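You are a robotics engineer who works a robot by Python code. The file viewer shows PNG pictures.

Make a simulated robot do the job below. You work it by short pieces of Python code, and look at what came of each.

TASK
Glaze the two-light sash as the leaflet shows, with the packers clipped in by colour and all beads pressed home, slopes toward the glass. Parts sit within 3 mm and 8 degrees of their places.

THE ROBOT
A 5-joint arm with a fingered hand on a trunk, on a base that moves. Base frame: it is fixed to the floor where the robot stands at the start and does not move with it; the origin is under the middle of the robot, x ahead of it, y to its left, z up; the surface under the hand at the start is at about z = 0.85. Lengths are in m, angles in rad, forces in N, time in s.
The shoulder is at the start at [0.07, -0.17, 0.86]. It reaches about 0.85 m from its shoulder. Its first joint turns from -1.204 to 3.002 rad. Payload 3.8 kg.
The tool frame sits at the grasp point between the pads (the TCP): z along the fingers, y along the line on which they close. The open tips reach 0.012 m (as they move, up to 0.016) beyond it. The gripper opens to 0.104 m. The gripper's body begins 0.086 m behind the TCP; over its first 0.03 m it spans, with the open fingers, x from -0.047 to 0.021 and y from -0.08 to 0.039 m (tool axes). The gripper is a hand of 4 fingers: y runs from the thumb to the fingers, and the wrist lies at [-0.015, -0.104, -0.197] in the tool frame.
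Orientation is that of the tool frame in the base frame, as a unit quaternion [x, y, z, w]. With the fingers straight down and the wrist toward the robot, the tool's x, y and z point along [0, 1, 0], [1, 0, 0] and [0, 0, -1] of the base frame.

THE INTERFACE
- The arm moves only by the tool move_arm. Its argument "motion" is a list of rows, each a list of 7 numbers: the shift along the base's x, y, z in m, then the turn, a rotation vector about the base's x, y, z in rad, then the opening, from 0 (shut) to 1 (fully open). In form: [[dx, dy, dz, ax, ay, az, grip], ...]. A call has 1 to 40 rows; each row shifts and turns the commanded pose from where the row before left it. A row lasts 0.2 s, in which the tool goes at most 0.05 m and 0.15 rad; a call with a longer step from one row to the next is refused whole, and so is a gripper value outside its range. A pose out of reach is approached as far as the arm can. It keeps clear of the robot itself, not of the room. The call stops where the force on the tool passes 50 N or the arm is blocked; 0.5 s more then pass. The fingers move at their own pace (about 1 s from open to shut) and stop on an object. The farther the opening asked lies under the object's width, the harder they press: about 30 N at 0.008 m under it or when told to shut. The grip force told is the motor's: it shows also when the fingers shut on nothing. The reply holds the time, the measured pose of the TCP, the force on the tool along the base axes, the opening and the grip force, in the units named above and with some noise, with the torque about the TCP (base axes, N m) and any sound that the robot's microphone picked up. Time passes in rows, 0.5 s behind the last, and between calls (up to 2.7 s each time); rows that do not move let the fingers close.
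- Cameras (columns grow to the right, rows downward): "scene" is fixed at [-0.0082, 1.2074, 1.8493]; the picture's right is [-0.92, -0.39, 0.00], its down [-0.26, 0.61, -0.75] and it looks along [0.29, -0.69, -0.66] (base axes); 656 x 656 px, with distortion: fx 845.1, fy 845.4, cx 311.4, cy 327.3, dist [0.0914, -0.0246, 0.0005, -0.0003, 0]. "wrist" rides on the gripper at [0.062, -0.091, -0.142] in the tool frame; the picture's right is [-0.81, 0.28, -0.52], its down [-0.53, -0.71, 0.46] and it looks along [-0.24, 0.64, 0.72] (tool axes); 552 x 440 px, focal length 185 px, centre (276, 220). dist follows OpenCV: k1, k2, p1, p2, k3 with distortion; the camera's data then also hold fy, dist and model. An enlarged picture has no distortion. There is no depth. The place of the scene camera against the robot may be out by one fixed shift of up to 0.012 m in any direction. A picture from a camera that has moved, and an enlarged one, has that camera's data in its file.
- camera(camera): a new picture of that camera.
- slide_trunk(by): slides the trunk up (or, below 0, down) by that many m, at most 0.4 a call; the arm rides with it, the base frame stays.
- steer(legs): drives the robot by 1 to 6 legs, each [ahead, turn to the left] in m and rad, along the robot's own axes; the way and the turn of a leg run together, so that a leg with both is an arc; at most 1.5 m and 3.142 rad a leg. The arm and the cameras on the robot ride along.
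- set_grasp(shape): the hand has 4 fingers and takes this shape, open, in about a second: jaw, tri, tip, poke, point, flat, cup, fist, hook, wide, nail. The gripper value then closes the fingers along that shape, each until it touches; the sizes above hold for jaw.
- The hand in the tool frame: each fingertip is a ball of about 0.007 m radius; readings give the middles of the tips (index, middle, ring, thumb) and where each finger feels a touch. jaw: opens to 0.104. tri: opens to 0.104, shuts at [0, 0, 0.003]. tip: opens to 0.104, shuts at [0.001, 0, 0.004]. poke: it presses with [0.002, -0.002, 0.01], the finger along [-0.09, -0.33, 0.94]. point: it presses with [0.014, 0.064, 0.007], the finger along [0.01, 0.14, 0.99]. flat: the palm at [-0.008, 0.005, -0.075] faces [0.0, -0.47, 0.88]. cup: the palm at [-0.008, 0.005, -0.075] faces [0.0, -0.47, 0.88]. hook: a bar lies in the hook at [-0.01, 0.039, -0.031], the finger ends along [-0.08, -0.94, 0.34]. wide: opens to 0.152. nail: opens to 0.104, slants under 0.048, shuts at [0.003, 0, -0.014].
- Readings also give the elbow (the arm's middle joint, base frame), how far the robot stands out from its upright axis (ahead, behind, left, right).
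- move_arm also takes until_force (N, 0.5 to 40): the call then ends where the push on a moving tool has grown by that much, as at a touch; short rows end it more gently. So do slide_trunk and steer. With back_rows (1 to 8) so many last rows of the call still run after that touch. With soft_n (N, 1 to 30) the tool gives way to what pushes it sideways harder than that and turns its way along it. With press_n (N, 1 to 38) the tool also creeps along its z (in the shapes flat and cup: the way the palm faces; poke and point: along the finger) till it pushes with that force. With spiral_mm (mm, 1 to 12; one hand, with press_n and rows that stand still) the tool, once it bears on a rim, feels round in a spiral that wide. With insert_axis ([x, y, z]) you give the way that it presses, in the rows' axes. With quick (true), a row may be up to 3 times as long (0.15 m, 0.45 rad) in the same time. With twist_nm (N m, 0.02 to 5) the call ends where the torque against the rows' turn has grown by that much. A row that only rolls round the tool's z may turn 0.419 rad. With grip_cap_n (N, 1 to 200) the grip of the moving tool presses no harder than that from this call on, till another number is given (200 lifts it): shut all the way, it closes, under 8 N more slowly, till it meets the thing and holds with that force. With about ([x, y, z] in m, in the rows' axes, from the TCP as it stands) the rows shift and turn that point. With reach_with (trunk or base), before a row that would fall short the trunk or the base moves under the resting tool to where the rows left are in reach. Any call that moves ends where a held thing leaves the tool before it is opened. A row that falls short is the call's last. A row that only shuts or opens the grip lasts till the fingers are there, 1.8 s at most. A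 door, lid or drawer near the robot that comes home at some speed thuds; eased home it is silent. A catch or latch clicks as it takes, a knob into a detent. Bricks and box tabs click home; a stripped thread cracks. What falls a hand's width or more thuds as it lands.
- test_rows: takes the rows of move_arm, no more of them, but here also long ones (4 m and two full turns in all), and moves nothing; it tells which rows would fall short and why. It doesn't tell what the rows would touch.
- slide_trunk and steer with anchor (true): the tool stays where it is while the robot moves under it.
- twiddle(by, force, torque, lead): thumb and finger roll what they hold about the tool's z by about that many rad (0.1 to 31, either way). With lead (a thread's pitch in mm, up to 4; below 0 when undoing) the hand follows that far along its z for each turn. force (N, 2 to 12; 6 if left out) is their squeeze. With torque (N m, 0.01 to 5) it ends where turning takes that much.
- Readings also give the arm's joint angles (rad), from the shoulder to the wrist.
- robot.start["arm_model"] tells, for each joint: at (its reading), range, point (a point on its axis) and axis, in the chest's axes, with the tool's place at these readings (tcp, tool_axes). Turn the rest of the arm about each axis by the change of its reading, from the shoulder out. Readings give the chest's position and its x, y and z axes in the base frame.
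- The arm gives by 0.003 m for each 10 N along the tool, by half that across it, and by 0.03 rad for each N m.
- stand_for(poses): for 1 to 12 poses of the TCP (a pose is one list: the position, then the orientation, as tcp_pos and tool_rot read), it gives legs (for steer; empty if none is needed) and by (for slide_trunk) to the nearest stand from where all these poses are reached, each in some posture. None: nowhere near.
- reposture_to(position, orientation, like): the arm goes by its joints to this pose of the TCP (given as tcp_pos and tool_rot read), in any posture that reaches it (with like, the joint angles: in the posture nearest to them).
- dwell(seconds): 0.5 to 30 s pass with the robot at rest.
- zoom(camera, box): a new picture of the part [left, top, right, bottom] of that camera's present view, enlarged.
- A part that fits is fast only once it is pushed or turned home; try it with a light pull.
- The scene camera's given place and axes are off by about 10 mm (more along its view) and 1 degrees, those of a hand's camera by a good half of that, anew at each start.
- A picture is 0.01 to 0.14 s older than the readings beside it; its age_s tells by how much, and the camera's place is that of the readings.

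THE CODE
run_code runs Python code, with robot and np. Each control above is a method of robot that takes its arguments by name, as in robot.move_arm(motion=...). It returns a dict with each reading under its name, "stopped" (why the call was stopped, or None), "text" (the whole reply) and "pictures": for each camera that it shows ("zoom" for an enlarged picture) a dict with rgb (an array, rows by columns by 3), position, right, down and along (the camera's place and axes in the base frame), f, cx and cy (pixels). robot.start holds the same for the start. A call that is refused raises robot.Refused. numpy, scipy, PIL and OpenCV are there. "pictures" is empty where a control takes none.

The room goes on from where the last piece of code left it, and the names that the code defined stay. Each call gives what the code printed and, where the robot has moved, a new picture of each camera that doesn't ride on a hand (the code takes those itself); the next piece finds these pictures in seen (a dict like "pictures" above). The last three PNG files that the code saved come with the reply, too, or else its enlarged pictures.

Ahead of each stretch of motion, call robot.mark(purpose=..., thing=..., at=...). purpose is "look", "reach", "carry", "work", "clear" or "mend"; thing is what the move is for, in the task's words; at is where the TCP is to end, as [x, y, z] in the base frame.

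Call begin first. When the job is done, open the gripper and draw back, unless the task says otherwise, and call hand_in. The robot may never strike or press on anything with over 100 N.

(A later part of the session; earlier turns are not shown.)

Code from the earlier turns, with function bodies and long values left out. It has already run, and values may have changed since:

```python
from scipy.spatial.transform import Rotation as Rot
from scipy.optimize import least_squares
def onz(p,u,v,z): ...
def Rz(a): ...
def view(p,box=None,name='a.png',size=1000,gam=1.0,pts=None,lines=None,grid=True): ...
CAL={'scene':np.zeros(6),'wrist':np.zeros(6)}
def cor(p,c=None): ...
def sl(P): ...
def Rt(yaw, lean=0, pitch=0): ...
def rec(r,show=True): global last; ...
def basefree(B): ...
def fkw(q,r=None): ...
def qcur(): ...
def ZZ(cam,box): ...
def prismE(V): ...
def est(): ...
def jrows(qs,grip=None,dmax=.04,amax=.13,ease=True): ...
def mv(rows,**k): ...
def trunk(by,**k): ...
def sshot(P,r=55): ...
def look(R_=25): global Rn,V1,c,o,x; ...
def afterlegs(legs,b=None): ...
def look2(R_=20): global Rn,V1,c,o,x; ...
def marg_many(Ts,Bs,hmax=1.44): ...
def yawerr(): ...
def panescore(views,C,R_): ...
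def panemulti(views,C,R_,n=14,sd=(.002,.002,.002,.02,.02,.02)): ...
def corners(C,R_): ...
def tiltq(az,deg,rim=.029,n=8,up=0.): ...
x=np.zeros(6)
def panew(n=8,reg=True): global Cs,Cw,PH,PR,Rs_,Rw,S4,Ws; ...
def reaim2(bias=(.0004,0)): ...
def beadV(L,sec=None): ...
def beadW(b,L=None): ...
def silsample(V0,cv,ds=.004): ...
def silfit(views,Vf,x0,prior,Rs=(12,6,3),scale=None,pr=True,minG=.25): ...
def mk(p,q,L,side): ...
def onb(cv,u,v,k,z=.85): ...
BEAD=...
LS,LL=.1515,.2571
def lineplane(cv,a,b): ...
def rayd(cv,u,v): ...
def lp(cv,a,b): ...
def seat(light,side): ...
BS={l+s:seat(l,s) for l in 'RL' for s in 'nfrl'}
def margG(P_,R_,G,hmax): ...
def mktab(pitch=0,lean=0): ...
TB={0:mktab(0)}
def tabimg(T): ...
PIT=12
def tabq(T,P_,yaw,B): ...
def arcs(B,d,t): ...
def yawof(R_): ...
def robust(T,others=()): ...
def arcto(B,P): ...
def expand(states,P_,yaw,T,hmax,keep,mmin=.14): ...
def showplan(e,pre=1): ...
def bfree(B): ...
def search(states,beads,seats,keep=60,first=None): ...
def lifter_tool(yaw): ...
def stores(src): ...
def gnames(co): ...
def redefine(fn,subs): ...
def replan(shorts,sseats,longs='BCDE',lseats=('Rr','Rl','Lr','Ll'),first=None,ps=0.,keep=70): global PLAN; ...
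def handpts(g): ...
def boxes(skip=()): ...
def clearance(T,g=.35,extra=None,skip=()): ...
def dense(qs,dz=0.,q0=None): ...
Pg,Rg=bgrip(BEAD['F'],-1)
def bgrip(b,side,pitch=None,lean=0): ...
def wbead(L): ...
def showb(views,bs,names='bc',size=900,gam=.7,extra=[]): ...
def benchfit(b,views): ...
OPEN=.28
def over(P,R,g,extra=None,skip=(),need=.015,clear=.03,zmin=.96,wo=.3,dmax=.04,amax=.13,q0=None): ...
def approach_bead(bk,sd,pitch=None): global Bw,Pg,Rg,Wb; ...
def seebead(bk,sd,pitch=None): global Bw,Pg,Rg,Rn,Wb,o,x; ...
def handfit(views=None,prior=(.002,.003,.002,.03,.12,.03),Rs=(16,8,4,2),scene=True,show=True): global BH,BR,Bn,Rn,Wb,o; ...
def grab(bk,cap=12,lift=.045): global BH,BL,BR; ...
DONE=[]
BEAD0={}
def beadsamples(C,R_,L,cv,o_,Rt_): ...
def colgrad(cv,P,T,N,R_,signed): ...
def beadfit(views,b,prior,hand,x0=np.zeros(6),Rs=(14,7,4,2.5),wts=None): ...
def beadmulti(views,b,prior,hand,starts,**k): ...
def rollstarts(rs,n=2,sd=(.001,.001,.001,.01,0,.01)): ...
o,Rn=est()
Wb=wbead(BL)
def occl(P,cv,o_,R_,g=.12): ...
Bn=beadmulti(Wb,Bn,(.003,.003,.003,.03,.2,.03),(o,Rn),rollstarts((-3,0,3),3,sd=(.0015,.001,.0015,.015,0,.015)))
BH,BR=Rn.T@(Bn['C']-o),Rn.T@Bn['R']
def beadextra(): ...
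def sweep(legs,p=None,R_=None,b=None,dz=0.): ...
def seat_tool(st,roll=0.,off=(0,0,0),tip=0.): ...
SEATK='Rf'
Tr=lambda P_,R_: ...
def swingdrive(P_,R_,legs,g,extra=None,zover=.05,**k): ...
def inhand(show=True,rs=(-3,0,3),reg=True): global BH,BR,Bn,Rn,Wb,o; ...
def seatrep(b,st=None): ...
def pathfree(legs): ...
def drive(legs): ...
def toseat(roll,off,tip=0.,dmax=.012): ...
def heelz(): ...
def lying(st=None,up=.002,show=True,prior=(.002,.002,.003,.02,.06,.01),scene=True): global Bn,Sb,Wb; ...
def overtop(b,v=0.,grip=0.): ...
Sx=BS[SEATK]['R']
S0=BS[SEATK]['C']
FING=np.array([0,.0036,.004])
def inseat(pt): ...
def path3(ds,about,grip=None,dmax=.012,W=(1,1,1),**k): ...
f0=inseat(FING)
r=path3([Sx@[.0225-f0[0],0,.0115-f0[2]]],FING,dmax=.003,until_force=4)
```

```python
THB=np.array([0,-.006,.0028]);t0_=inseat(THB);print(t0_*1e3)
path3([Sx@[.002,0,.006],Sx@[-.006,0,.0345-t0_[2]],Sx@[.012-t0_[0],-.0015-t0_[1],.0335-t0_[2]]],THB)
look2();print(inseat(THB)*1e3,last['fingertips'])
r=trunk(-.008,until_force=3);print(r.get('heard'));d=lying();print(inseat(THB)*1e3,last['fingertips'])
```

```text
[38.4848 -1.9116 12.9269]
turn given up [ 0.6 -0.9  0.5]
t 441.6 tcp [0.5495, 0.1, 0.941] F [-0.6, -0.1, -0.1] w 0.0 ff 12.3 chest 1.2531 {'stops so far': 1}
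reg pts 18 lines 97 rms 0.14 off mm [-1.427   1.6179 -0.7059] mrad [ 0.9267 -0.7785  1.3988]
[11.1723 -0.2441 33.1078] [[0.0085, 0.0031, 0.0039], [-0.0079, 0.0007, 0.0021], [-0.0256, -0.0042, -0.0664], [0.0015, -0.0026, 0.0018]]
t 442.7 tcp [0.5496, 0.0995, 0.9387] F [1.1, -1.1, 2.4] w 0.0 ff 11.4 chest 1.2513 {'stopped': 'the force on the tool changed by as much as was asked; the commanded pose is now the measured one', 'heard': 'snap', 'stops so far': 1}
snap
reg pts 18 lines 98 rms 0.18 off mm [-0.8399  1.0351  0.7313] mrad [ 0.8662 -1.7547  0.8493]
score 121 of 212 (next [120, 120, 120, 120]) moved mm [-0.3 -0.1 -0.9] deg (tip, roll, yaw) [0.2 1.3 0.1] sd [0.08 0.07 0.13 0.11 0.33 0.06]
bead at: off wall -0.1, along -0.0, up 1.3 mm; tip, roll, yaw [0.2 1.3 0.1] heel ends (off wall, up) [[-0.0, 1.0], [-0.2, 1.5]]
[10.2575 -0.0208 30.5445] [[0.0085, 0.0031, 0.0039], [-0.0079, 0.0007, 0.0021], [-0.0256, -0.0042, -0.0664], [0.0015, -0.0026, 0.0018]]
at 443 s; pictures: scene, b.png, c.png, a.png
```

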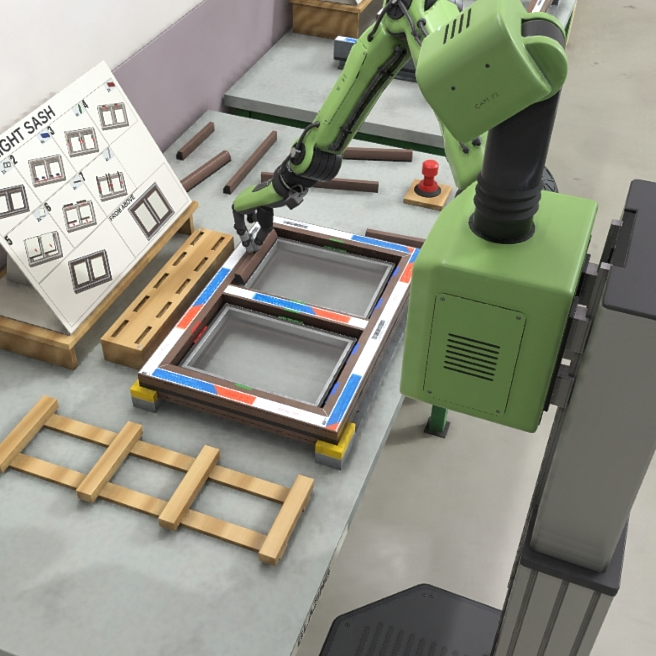

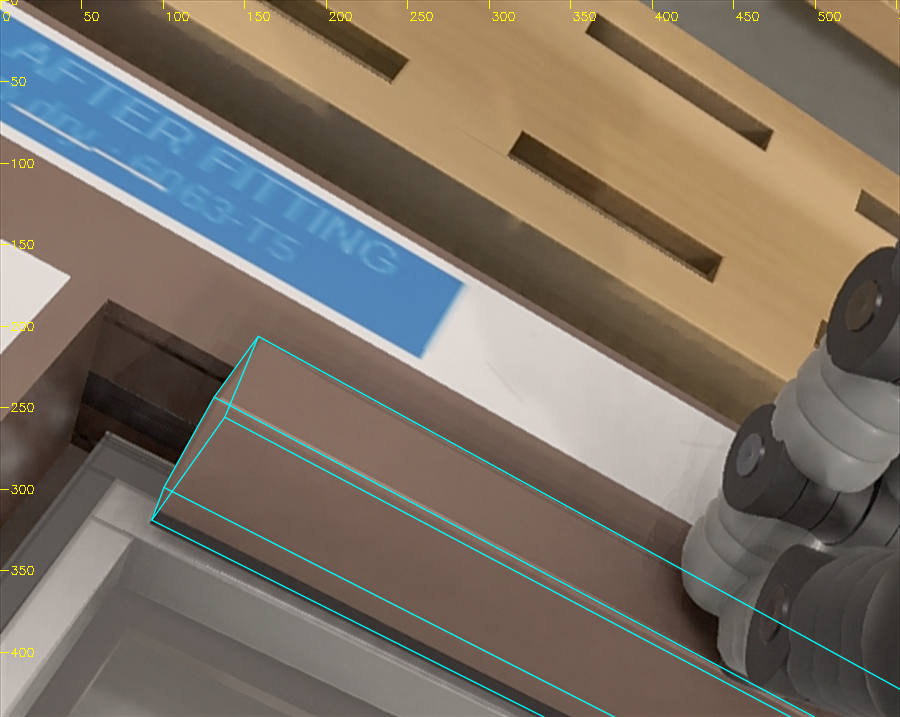

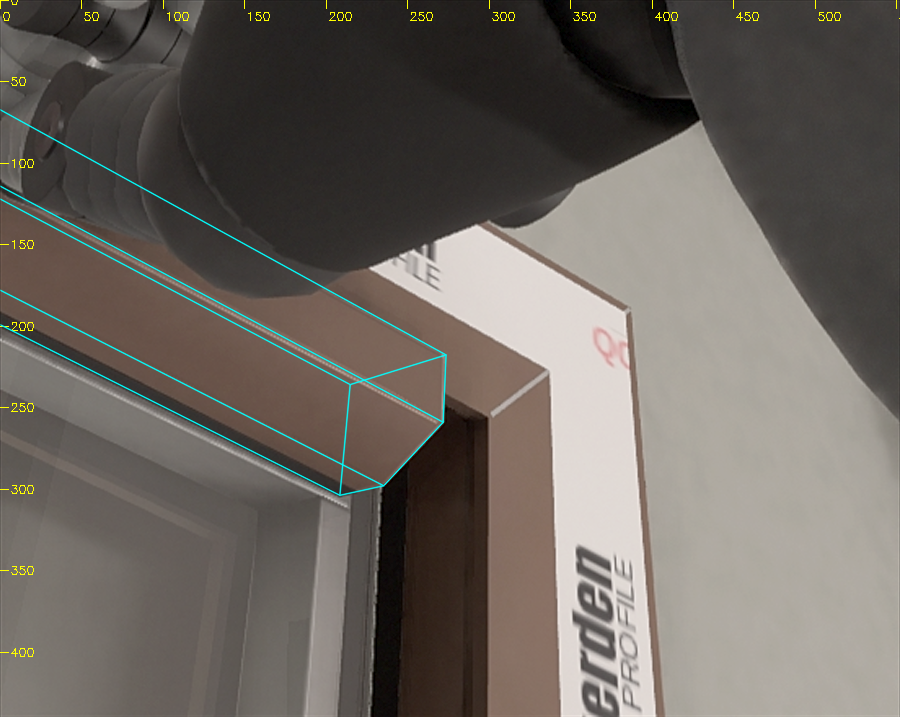

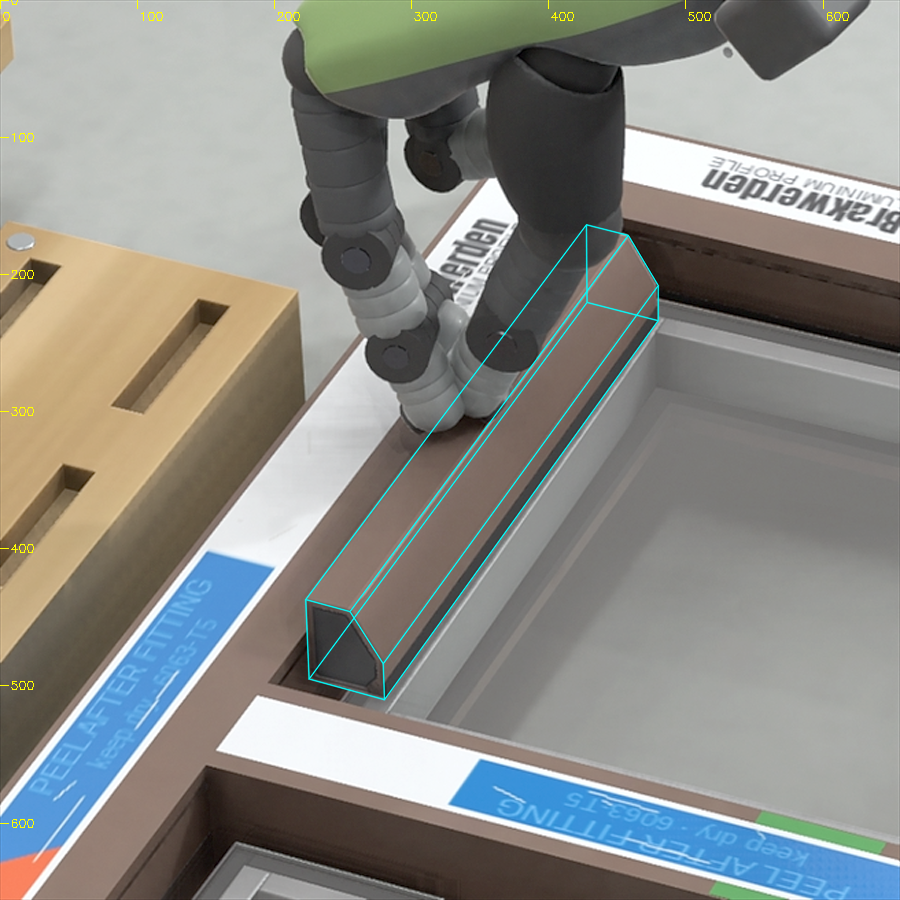

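```python
for k_ in BS: BS[k_]['C']=BS[k_]['C']+[0,0,.0010]
ZG=.9057;SEATED=['Rf']
boxes0=boxes
def boxes(skip=()): return boxes0(skip)+[b for b in [('seated'+k,BS[k]['C']+BS[k]['R']@[.009,0,.011],BS[k]['R'],[.009,BS[k]['L']/2,.011]) for k in SEATED] if b[0] not in skip]
def bgrip(b,side,pitch=None,lean=0,z=.0185):
    """the wall-side tips meet the flat face z above the bead's foot"""
    pitch=PIT if pitch is None else pitch
    a=np.degrees(np.arctan2(b['R'][1,0],b['R'][0,0]));R_=Rt(a+(0 if side>0 else 180),lean,pitch);dz=.0128*np.sin(np.radians(pitch))
    M=b['C']+b['R']@[.0072,0,z-abs(dz)];return M-R_@np.array([-.0005,0,.0036]),R_
Gf=np.array([[x_,y_,t_] for x_ in np.arange(-.26,.2,.02) for y_ in np.arange(-.3,.72,.02) for t_ in np.arange(-20,121,5.)]);Gf=Gf[basefree(Gf)>.005];Gr=np.c_[Gf[:,:2],np.radians(Gf[:,2])]
for pt in (-3,0,6):
    P_,R_=bgrip(BS['Lf'],-1,pt);m_,h_,ps=tabq(TB[pt],P_,yawof(R_),Gr);m2=tabq(robust(TB[pt]),P_,yawof(R_),Gr)[0]
    for nm,u in (('main',ps>-45),('-90',ps<-45)):
        s_=np.where(u&(h_<1.43),m2,-9);i=np.argsort(-s_)[:3];print(pt,nm,[(np.round(Gf[j],2).tolist(),round(float(m_[j]),2),round(float(m2[j]),2),round(float(h_[j]),2)) for j in i])
for pt in (0,3,6,10): print(pt,marg_many([bgrip(BEAD['G'],-1,pt)],[afterlegs([(d_,0)]) for d_ in (0,-.04,-.08)],1.46)[:2])
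```

```text
-3 main [([-0.08, 0.68, 35.0], 0.09, 0.02, 1.39), ([-0.1, 0.7, 35.0], 0.07, 0.01, 1.37), ([-0.06, 0.64, 35.0], 0.08, 0.01, 1.4)]
-3 -90 [([0.08, 0.14, 75.0], 0.27, 0.12, 1.42), ([0.06, 0.16, 70.0], 0.25, 0.08, 1.42), ([0.08, 0.18, 70.0], 0.29, 0.07, 1.41)]
0 main [([-0.08, 0.68, 35.0], 0.16, 0.09, 1.39), ([-0.06, 0.64, 35.0], 0.17, 0.08, 1.4), ([-0.1, 0.7, 35.0], 0.15, 0.07, 1.37)]
0 -90 [([0.06, 0.16, 75.0], 0.37, 0.19, 1.42), ([0.06, 0.1, 80.0], 0.31, 0.17, 1.43), ([0.06, 0.14, 75.0], 0.33, 0.15, 1.41)]
6 main [([-0.1, 0.68, 35.0], 0.31, 0.22, 1.38), ([-0.08, 0.68, 30.0], 0.3, 0.22, 1.37), ([-0.1, 0.7, 35.0], 0.32, 0.21, 1.38)]
6 -90 [([-0.0, 0.12, 80.0], 0.46, 0.26, 1.42), ([-0.0, 0.14, 80.0], 0.48, 0.26, 1.42), ([-0.0, 0.06, 85.0], 0.41, 0.25, 1.43)]
0 (array([[-1.1173],
       [-0.0781],
       [ 0.0238]]), array([[1.4684],
       [1.4795],
       [1.454 ]]))
3 (array([[0.0157],
       [0.0835],
       [0.1856]]), array([[1.4561],
       [1.4391],
       [1.4136]]))
6 (array([[0.1674],
       [0.2362],
       [0.3419]]), array([[1.4182],
       [1.4009],
       [1.3745]]))
10 (array([[0.3498],
       [0.4242],
       [0.4264]]), array([[1.3725],
       [1.354 ],
       [1.3251]]))
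at 443 s; pictures: none, as the robot has not moved
```

```python
SEATK='Lf';SIDE=-1
print(clearance([bgrip(BEAD['G'],-1,8)],OPEN,skip=('beadG',)))
approach_bead('G',-1,8)
```

```text
{'bench': 0.006, 'sash': 0.019, 'block': 0.114}
up 0.174 {'beadG': 0.017, 'sash': 0.033, 'bench': 0.037} max tilt 13
t 445.2 tcp [0.5489, 0.099, 1.1125] F [1.1, -0.6, 0.4] w 0.0 ff 11.8 chest 1.4227 {'stops so far': 1}
t 448.7 tcp [0.3317, -0.1221, 0.9006] F [0.2, 0.4, 0.1] w 0.0291 ff 0.0 chest 1.4263 {'stops so far': 1}
inliers [28, 16] of [36, 22] sd [0.05 0.1  0.15 0.95]
bead seen off by [-2.   0.4 -0.1 -1.8]
err mm [ 0.1181  0.0965 29.8871] deg [ 0.0862  0.2423 -0.2138]
in bead axes [ 0.1 -0.1 29.9]
at 449 s; pictures: scene, b.png, c.png
```

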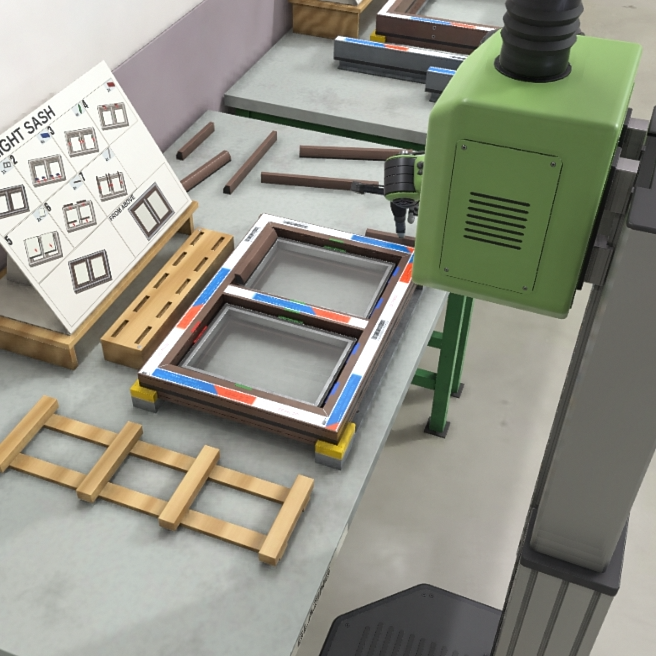

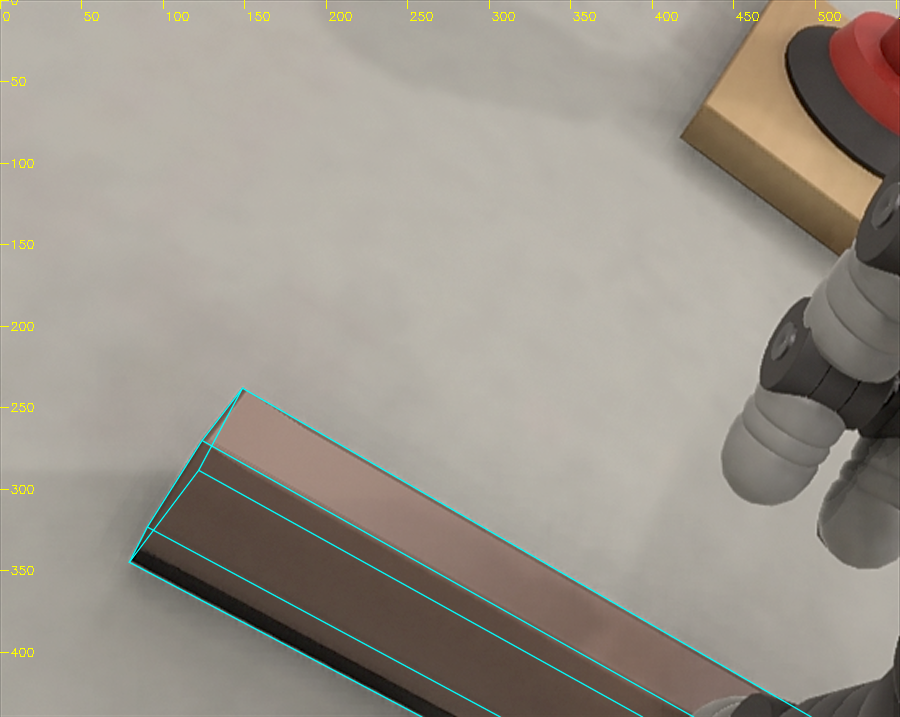

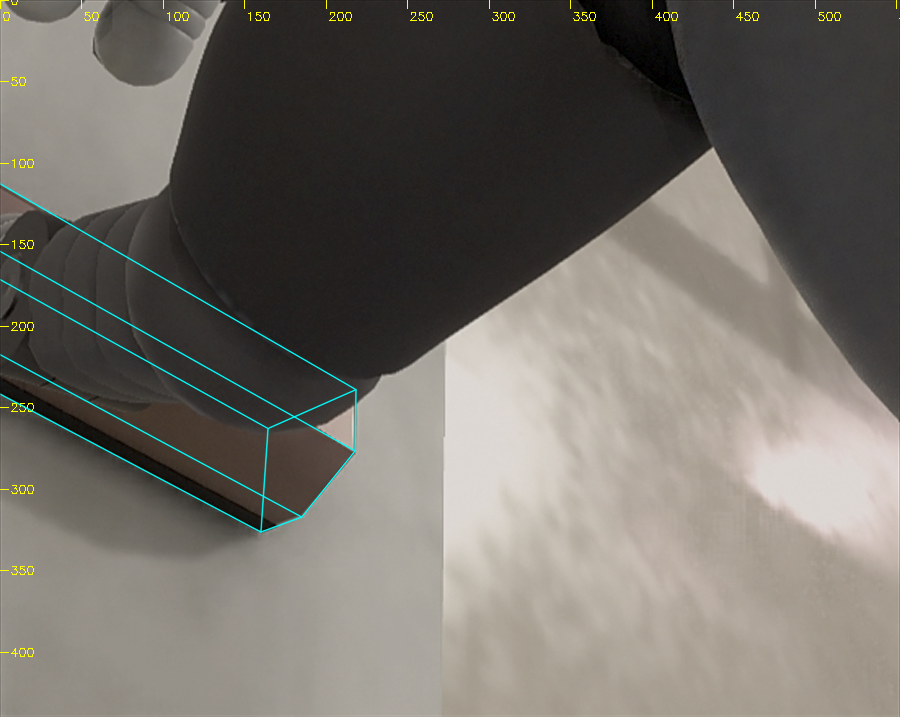

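```python
def grab(bk,cap=12,lift=.075,rs=(0,8,16)):
    global BH,BR,BL,Bn,Wb,o,Rn
    r=trunk(Pg[2]-o[2],until_force=3);o_,R_=est();print('height error mm %.1f'%((o_[2]-Pg[2])*1e3))
    assert r['stopped'] is None and abs(o_[2]-Pg[2])<.002
    r=mv([[0,0,0,0,0,0,0.]],grip_cap_n=cap);print(r['fingertips'])
    o_,R_=est();BH,BR,BL=R_.T@(Bw['C']-o_),R_.T@Bw['R'],Bw['L'];DONE.append(bk);BEAD0[bk]=BEAD.pop(bk)
    robot.mark(purpose='carry',thing=('short' if BL<.2 else 'long')+' bead',at=[float(v) for v in bgrip(BS[SEATK],SIDE)[0]])
    r=trunk(lift);print(r['fingertips'])
    o,Rn=est();Wb=wbead(BL);b={'C':o+Rn@BH,'R':Rn@BR,'L':BL}
    Bn=beadmulti(Wb,b,(.002,.002,.002,.03,.4,.03),(o,Rn),rollstarts(rs,3));BH,BR=Rn.T@(Bn['C']-o),Rn.T@Bn['R'];showb(Wb,[Bn])
    print('BH',np.round(BH*1e3,1),'tips in bead frame',np.round((o+np.array(last['fingertips'])[[0,1,3]]@Rn.T-Bn['C'])@Bn['R']*1e3,1).tolist())
grab('G')
```

```text
t 451.0 tcp [0.3315, -0.122, 0.8719] F [0.3, -1.2, 0.2] w 0.0291 ff 0.0 chest 1.3982 {'stops so far': 1}
height error mm 1.0
t 452.5 tcp [0.3316, -0.1211, 0.8704] F [-0.3, 0.3, 3.1] w 0.0108 ff 12.4 chest 1.3981 {'mean force': [0.14, 0.12, 0.96], 'touch': [[0.0093, 0.005, 0.0038], [-0.0075, 0.0053, 0.0036], None, [0.0, -0.0107, 0.0051]], 'stops so far': 1}
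[[0.0073, 0.0096, 0.0033], [-0.0082, 0.0112, 0.0036], [-0.0245, -0.0067, -0.0602], [0.0006, -0.0141, 0.0023]]
t 454.0 tcp [0.3312, -0.1202, 0.9463] F [0.0, 0.3, -0.3] w 0.0085 ff 11.8 chest 1.4705 {'touch': [[0.0085, 0.0042, 0.0038], [-0.0093, 0.0032, 0.0039], None, [-0.0004, -0.0104, 0.006]], 'stops so far': 1}
[[0.0092, 0.0083, 0.0036], [-0.0091, 0.0098, 0.0041], [-0.0254, -0.0038, -0.0663], [-0.0001, -0.0142, 0.0031]]
score 77 of 101 (next [76, 76, 76, 76]) moved mm [ 2.3 -2.3 -1.2] deg (tip, roll, yaw) [ 0.9  8.8 -0.7] sd [0.25 0.1  0.31 0.32 0.34 0.21]
BH [-0.7  5.6 22.1] tips in bead frame [[-2.9, -9.7, 18.6], [-4.6, 8.6, 17.8], [19.5, -0.1, 19.4]]
at 454 s; pictures: scene, b.png, c.png
```

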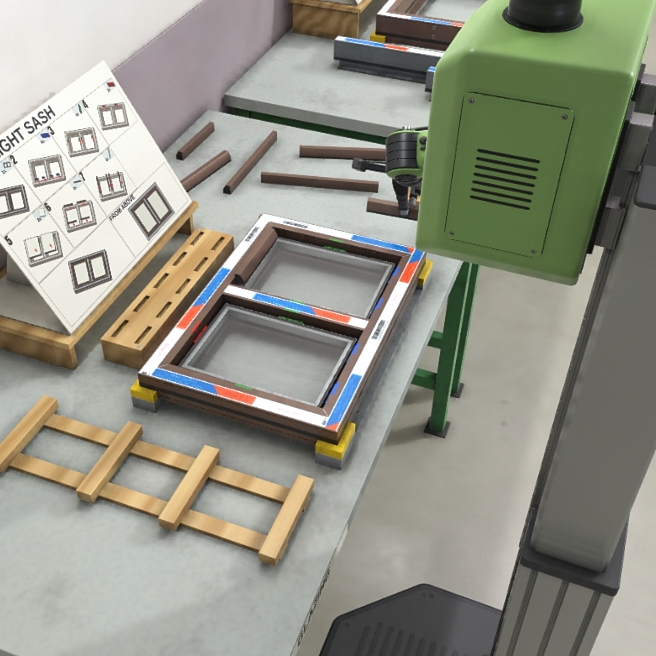

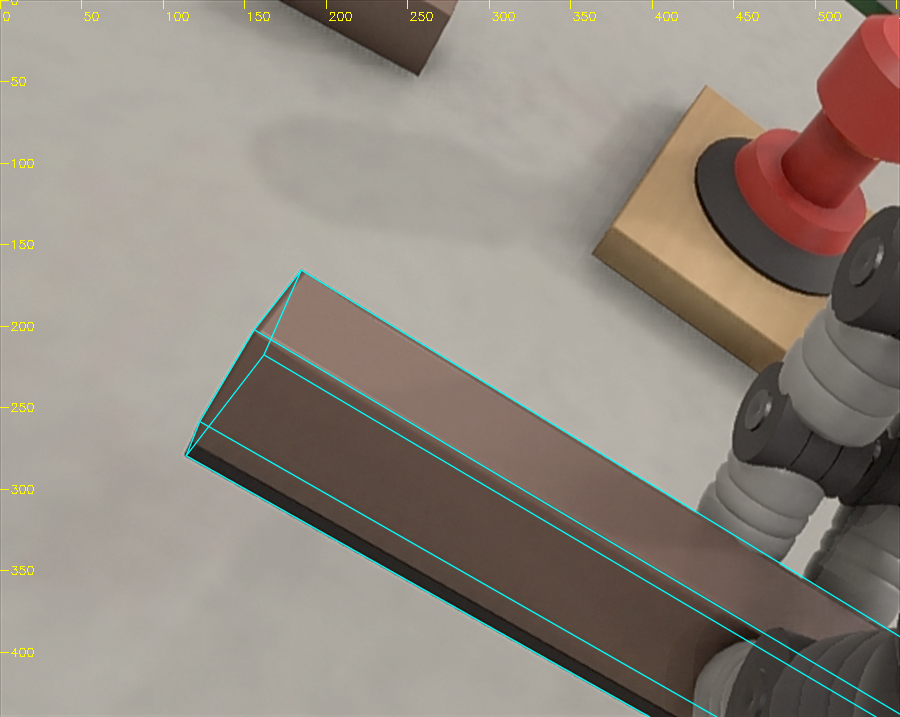

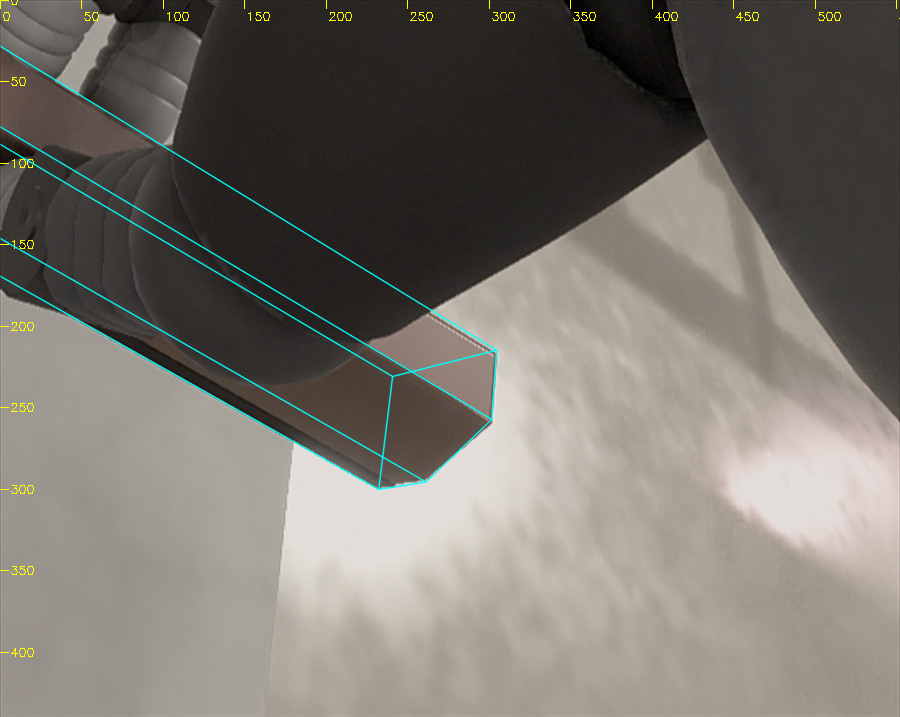

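```python
Ps,Rs=seat_tool(SEATK,5,(.002,0,.002));print(yawof(Rs),np.degrees(np.arccos(-Rs[2,2])))
C_=[[(d1,np.radians(t1)),(d2,np.radians(t2))] for d1 in (0,.02,.04) for t1 in (78,82,86,90,94) for d2 in (-.27,-.3,-.33,-.36) for t2 in (-18,-14,-10,-6,-2)]
C_=[l for l in C_ if pathfree(l)>.018];Bs=[afterlegs(l) for l in C_]
m_,h_,q_=marg_many([(Ps,Rs),seat_tool(SEATK,1),seat_tool(SEATK,9)],Bs,1.50);sc_=np.minimum(np.minimum(m_[:,0],m_[:,1]+.1),(1.47-h_[:,0])*4+.08);i=np.argsort(-sc_)[:5]
for j in i: print(np.round(np.array(C_[j])*[1,57.3],2).tolist(),np.round(Bs[j]*[1,1,57.3],3),m_[j],h_[j],np.round(q_[j,0],2))
legs=C_[i[0]];print(qcur(),clearance(sweep(legs),.12,beadextra()))
```

```text
1.535214045608555 3.937968275821782
[[0.02, 86.01], [-0.36, -18.0]] [-0.037  0.113 68.2  ] [0.3004 0.2189 0.3768] [1.3861 1.4448 1.3324] [-0.15  0.7   1.84 -1.45  1.36]
[[0.02, 90.01], [-0.36, -18.0]] [-0.013  0.109 72.2  ] [0.3395 0.1893 0.4156] [1.3963 1.4527 1.3455] [-0.26  0.74  1.89 -1.47  1.5 ]
[[0.0, 86.01], [-0.36, -18.0]] [-0.05   0.101 68.2  ] [0.2858 0.2075 0.3595] [1.3854 1.4451 1.3302] [-0.09  0.69  1.78 -1.44  1.32]
[[0.04, 82.01], [-0.33, -18.0]] [-0.038  0.16  64.2  ] [0.3078 0.1832 0.3922] [1.3955 1.4542 1.3429] [-0.21  0.71  1.87 -1.39  1.35]
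[[0.0, 90.01], [-0.36, -18.0]] [-0.025  0.096 72.2  ] [0.3226 0.1787 0.4021] [1.398  1.4553 1.3458] [-0.2   0.72  1.83 -1.45  1.45]
[-0.358  0.833  1.571 -1.271  1.777] {'ledge': -0.008, 'seatedRf': -0.006, 'sash': 0.003}
at 454 s; pictures: none, as the robot has not moved
```

```python
legs=[(.02,np.radians(88)),(-.36,np.radians(-18))];print(pathfree(legs))
robot.mark(purpose='carry',thing='short bead',at=[float(v) for v in Ps])
swingdrive(Ps,Rs,legs,0.,beadextra())
inhand();print(last['fingertips'])
```

```text
0.029271036144776497
up 0.000 {'sash': 0.04, 'bench': 0.072, 'seatedRf': 0.076} max tilt 9
t 455.1 tcp [0.3644, -0.0907, 0.9731] F [0.1, 0.7, -0.3] w 0.0 ff 1.6 chest 1.4692 {'stopped': 'stopped in row 4: the held thing left the tool; the commanded pose is now the measured one', 'stops so far': 1, 'stopped in row 4': 'the held thing left the tool; the commanded pose is now the measured one'}
Traceback (most recent call last):
  File "code196", line 3, in <module>
    swingdrive(Ps,Rs,legs,0.,beadextra())
    ~~~~~~~~~~^^^^^^^^^^^^^^^^^^^^^^^^^^^
  File "code180", line 7, in swingdrive
    over(Pv,Rv,g,extra,clear=zover,**k);cl=clearance(sweep(legs),g if extra is None else .12,extra);print('drive',cl);assert min(cl.values())>.012
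    ~~~~^^^^^^^^^^^^^^^^^^^^^^^^^^^^^^^
  File "code173", line 24, in over
    rows,path=jrows(qs,grip=g,dmax=dmax,amax=amax);check(rows);r=mv(rows);assert r['stopped'] is None
                                                                                 ^^^^^^^^^^^^^^^^^^^^
AssertionError
at 455 s; pictures: scene
```

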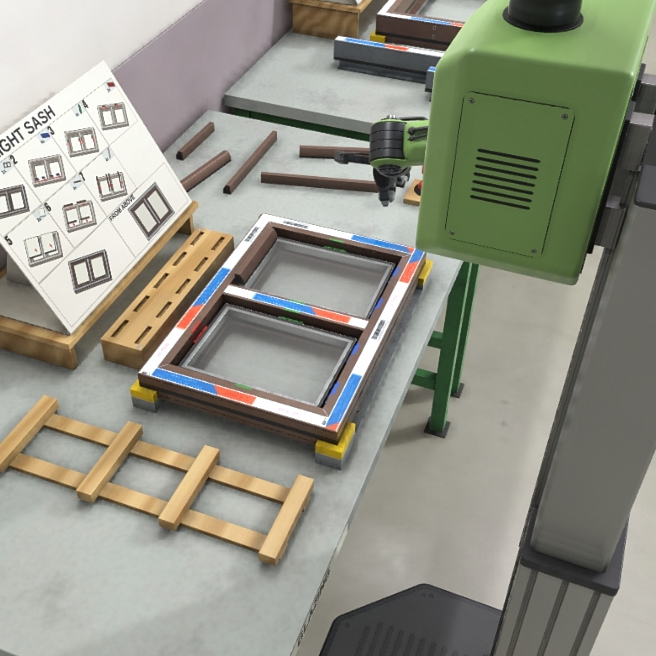

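```python
print(last['text'])
c=look();view(c,name='a.png',size=1100,gam=.8)
Wb=[cor(ZZ('wrist',[170,200,440,415]),CAL['wrist']+x)];view(Wb[0],name='b.png',size=1100,gam=.7)
```

```text
time_s: 455.1
tcp_pos: [0.3644, -0.0907, 0.9731]
tool_rot: [0.994, 0.085, 0.003, 0.066]
contact_force: [0.1, 0.7, -0.3]
torque: [0.03, -0.02, -0.01]
gripper_width: 0.0
finger_force: 1.6
shape: tri
fingertips: [[0.0092, 0.004, 0.0034], [-0.0074, 0.0041, 0.004], [-0.0247, -0.0071, -0.056], [-0.0002, -0.0074, 0.0032]]
joint angles: [-0.323, 0.827, 0.0, 1.693, 0.0, -1.354, 1.682]
elbow: [0.0557, 0.0332, 1.2428]
joints allow a turn about the tool's z of: [0.175, 0.0]
trunk travel left (down, up): [-0.922, 0.018]
robot x, y, heading: [0.0308, 0.4546, -0.001]
stands out: [0.389, 0.272, 0.309, 0.586]
chest position: [0.0295, 0.4497, 1.4692]
chest axes: [[1.0, 0.0033, 0.0004], [-0.0033, 1.0, 0.0014], [-0.0004, -0.0014, 1.0]]
stops so far: 1
stopped in row 4: the held thing left the tool; the commanded pose is now the measured one
reg pts 6 lines 24 rms 0.25 off mm [ 1.467  -0.5341 -0.9866] mrad [-0.1102 -0.4521  0.2015]
at 455 s; pictures: a.png, b.png
```

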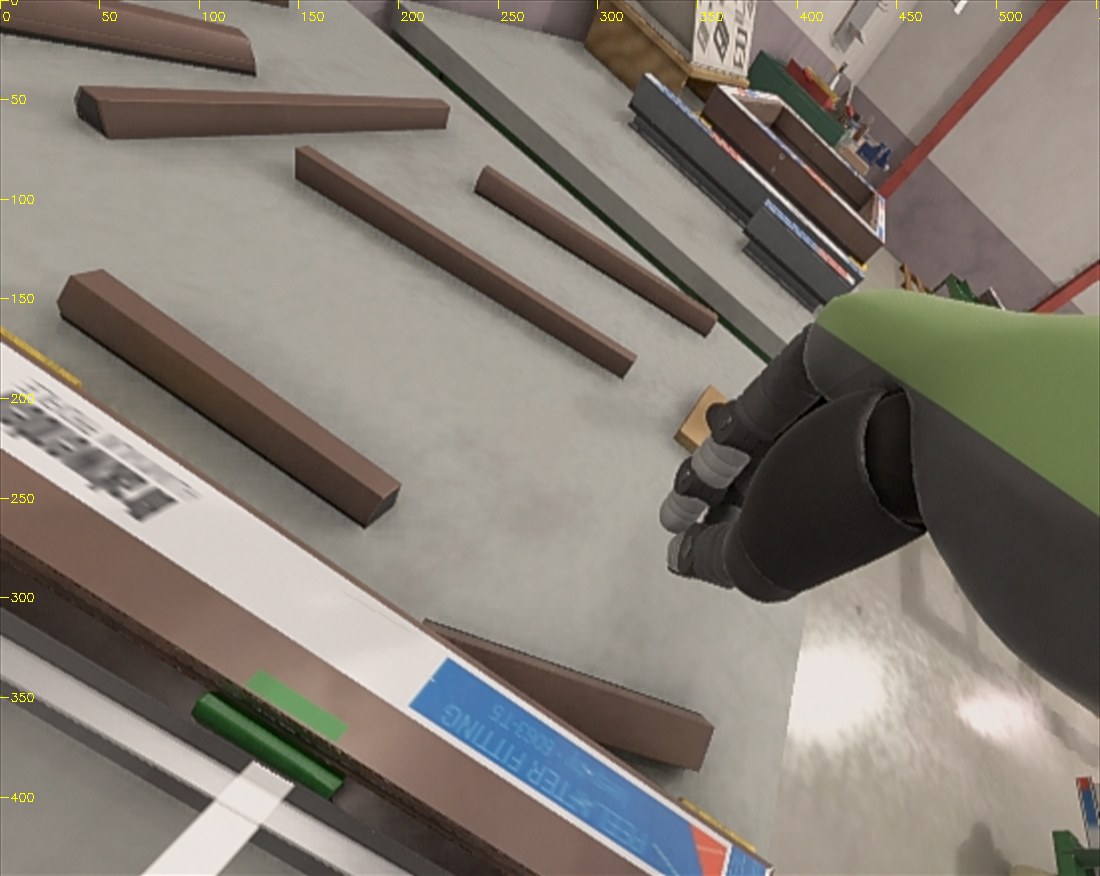

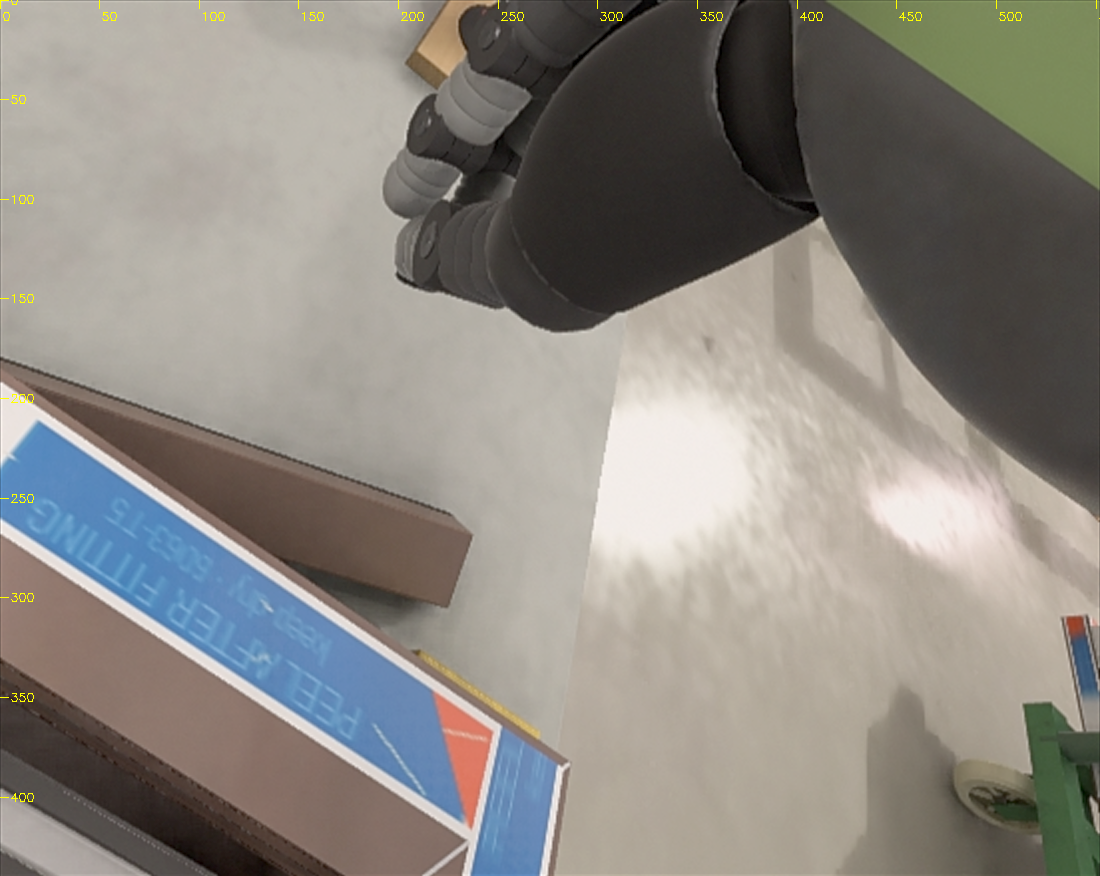

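```python
Wb=[cor(ZZ('wrist',[150,255,310,382]),CAL['wrist']+x)];w_=cor(ZZ('wrist',[170,200,440,415]),CAL['wrist']+x);k_=552/1100
pa=onz(w_,447*k_,607*k_,.85);pb=onz(w_,472*k_,533*k_,.868);pc=onz(w_,450*k_,510*k_,.868);pd=onz(w_,0,357*k_,.868);print(pa,pb,pc,pd,np.degrees(np.arctan2(*(pd-pc)[1::-1])))
vdir=(pd-pc)/np.linalg.norm(pd-pc);wdir=np.cross([0,0,1],vdir);udir=np.array([0,0,1.]);Rl_=np.c_[udir,np.cross(wdir,udir),wdir];print(np.linalg.det(Rl_))
bG={'C':np.r_[(pc+vdir*LS/2)[:2],.85],'R':Rl_,'L':LS}
Vf=lambda xx:bG['C']+[xx[0],xx[1],0]+beadV(LS)@(Rz(xx[2])@bG['R']).T
xx=silfit(Wb,Vf,np.zeros(3),[.003,.003,.02],Rs=(8,4,2));bG={'C':bG['C']+[xx[0],xx[1],0],'R':Rz(xx[2])@bG['R'],'L':LS};print(xx,bG)
print('corners in sash frame',np.round([sl(p_) for p_ in beadW(bG)],3))
view(Wb[0],name='b.png',size=1100,gam=.6,lines=prismE(beadW(bG)));view(Wb[0],name='a.png',size=1100,gam=.6)
```

```text
[ 0.2632 -0.0726  0.85  ] [ 0.2725 -0.0882  0.868 ] [ 0.2826 -0.0899  0.868 ] [ 0.4208 -0.0503  0.868 ] 15.991368551225131
1.0
inliers [32] of [32] sd [0.61 0.18 0.98]
[-0.0034 -0.0007 -0.0057] {'C': array([ 0.352 , -0.0697,  0.85  ]), 'R': array([[ 0.    ,  0.9628, -0.27  ],
       [ 0.    ,  0.27  ,  0.9628],
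       [ 1.    ,  0.    ,  0.    ]]), 'L': 0.1515}
corners in sash frame [[-0.277 -0.092 -0.068]
 [-0.277 -0.092 -0.05 ]
 [-0.279 -0.082 -0.05 ]
 [-0.282 -0.071 -0.058]
 [-0.282 -0.071 -0.068]
 [-0.13  -0.053 -0.068]
 [-0.13  -0.053 -0.05 ]
 [-0.133 -0.044 -0.05 ]
 [-0.136 -0.032 -0.058]
 [-0.136 -0.032 -0.068]]
at 455 s; pictures: b.png, a.png
```

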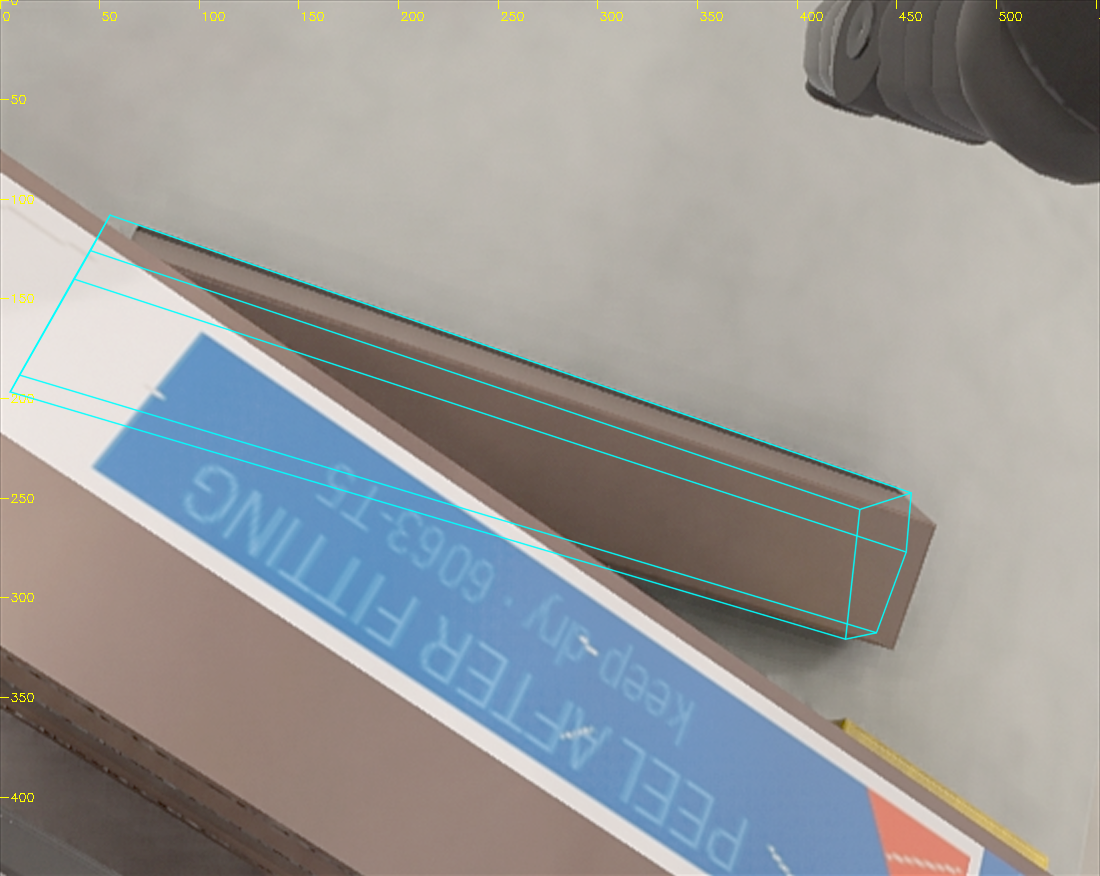

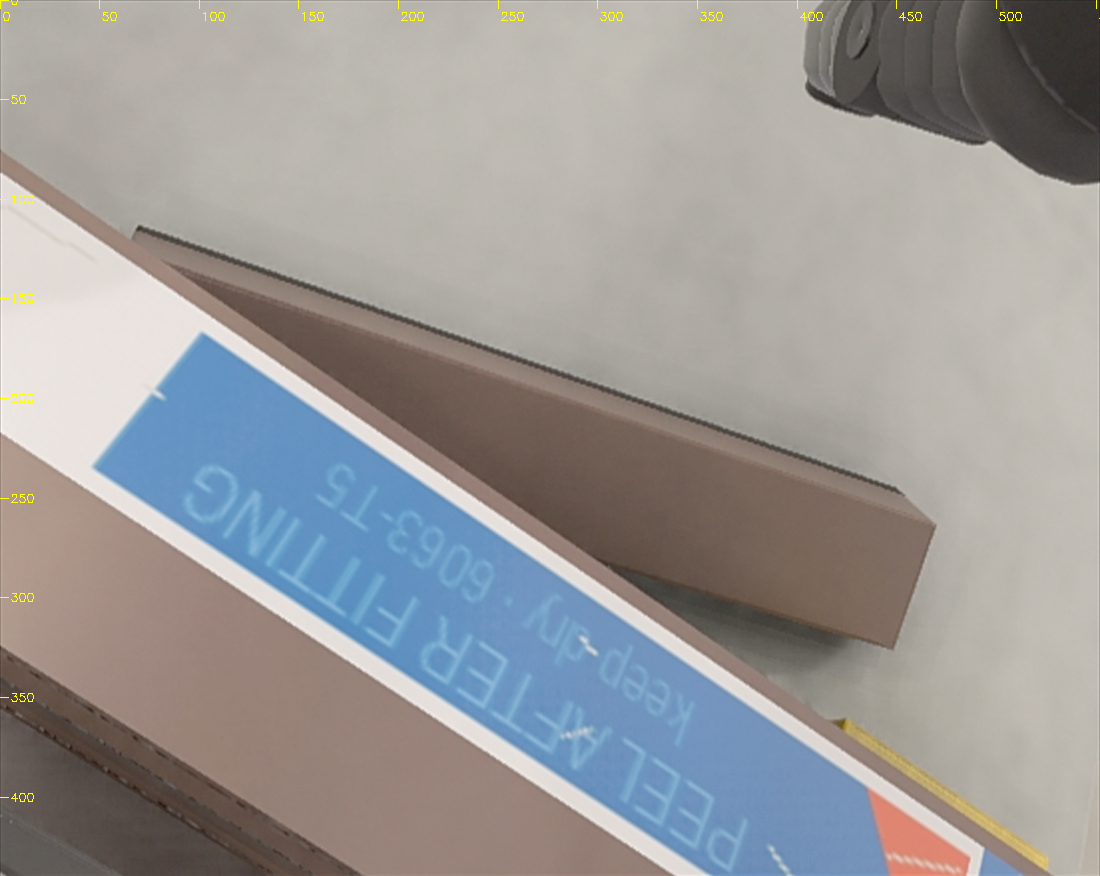

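```python
print(x,o,Rn)
W0=cor(ZZ('wrist',[150,255,310,382]),CAL['wrist']+x)
view(W0,name='a.png',size=1100,gam=.7)
S1=sshot(np.array([.35,-.07,.86]),70);view(S1,name='b.png',size=1000,gam=.7)
```

```text
[-0.0014 -0.0006  0.0008  0.0003 -0.0003  0.0002] [ 0.3616 -0.0903  0.9731] [[ 0.9853  0.1703  0.0157]
 [ 0.1709 -0.9766 -0.1302]
 [-0.0068  0.131  -0.9914]]
at 455 s; pictures: a.png, b.png
```

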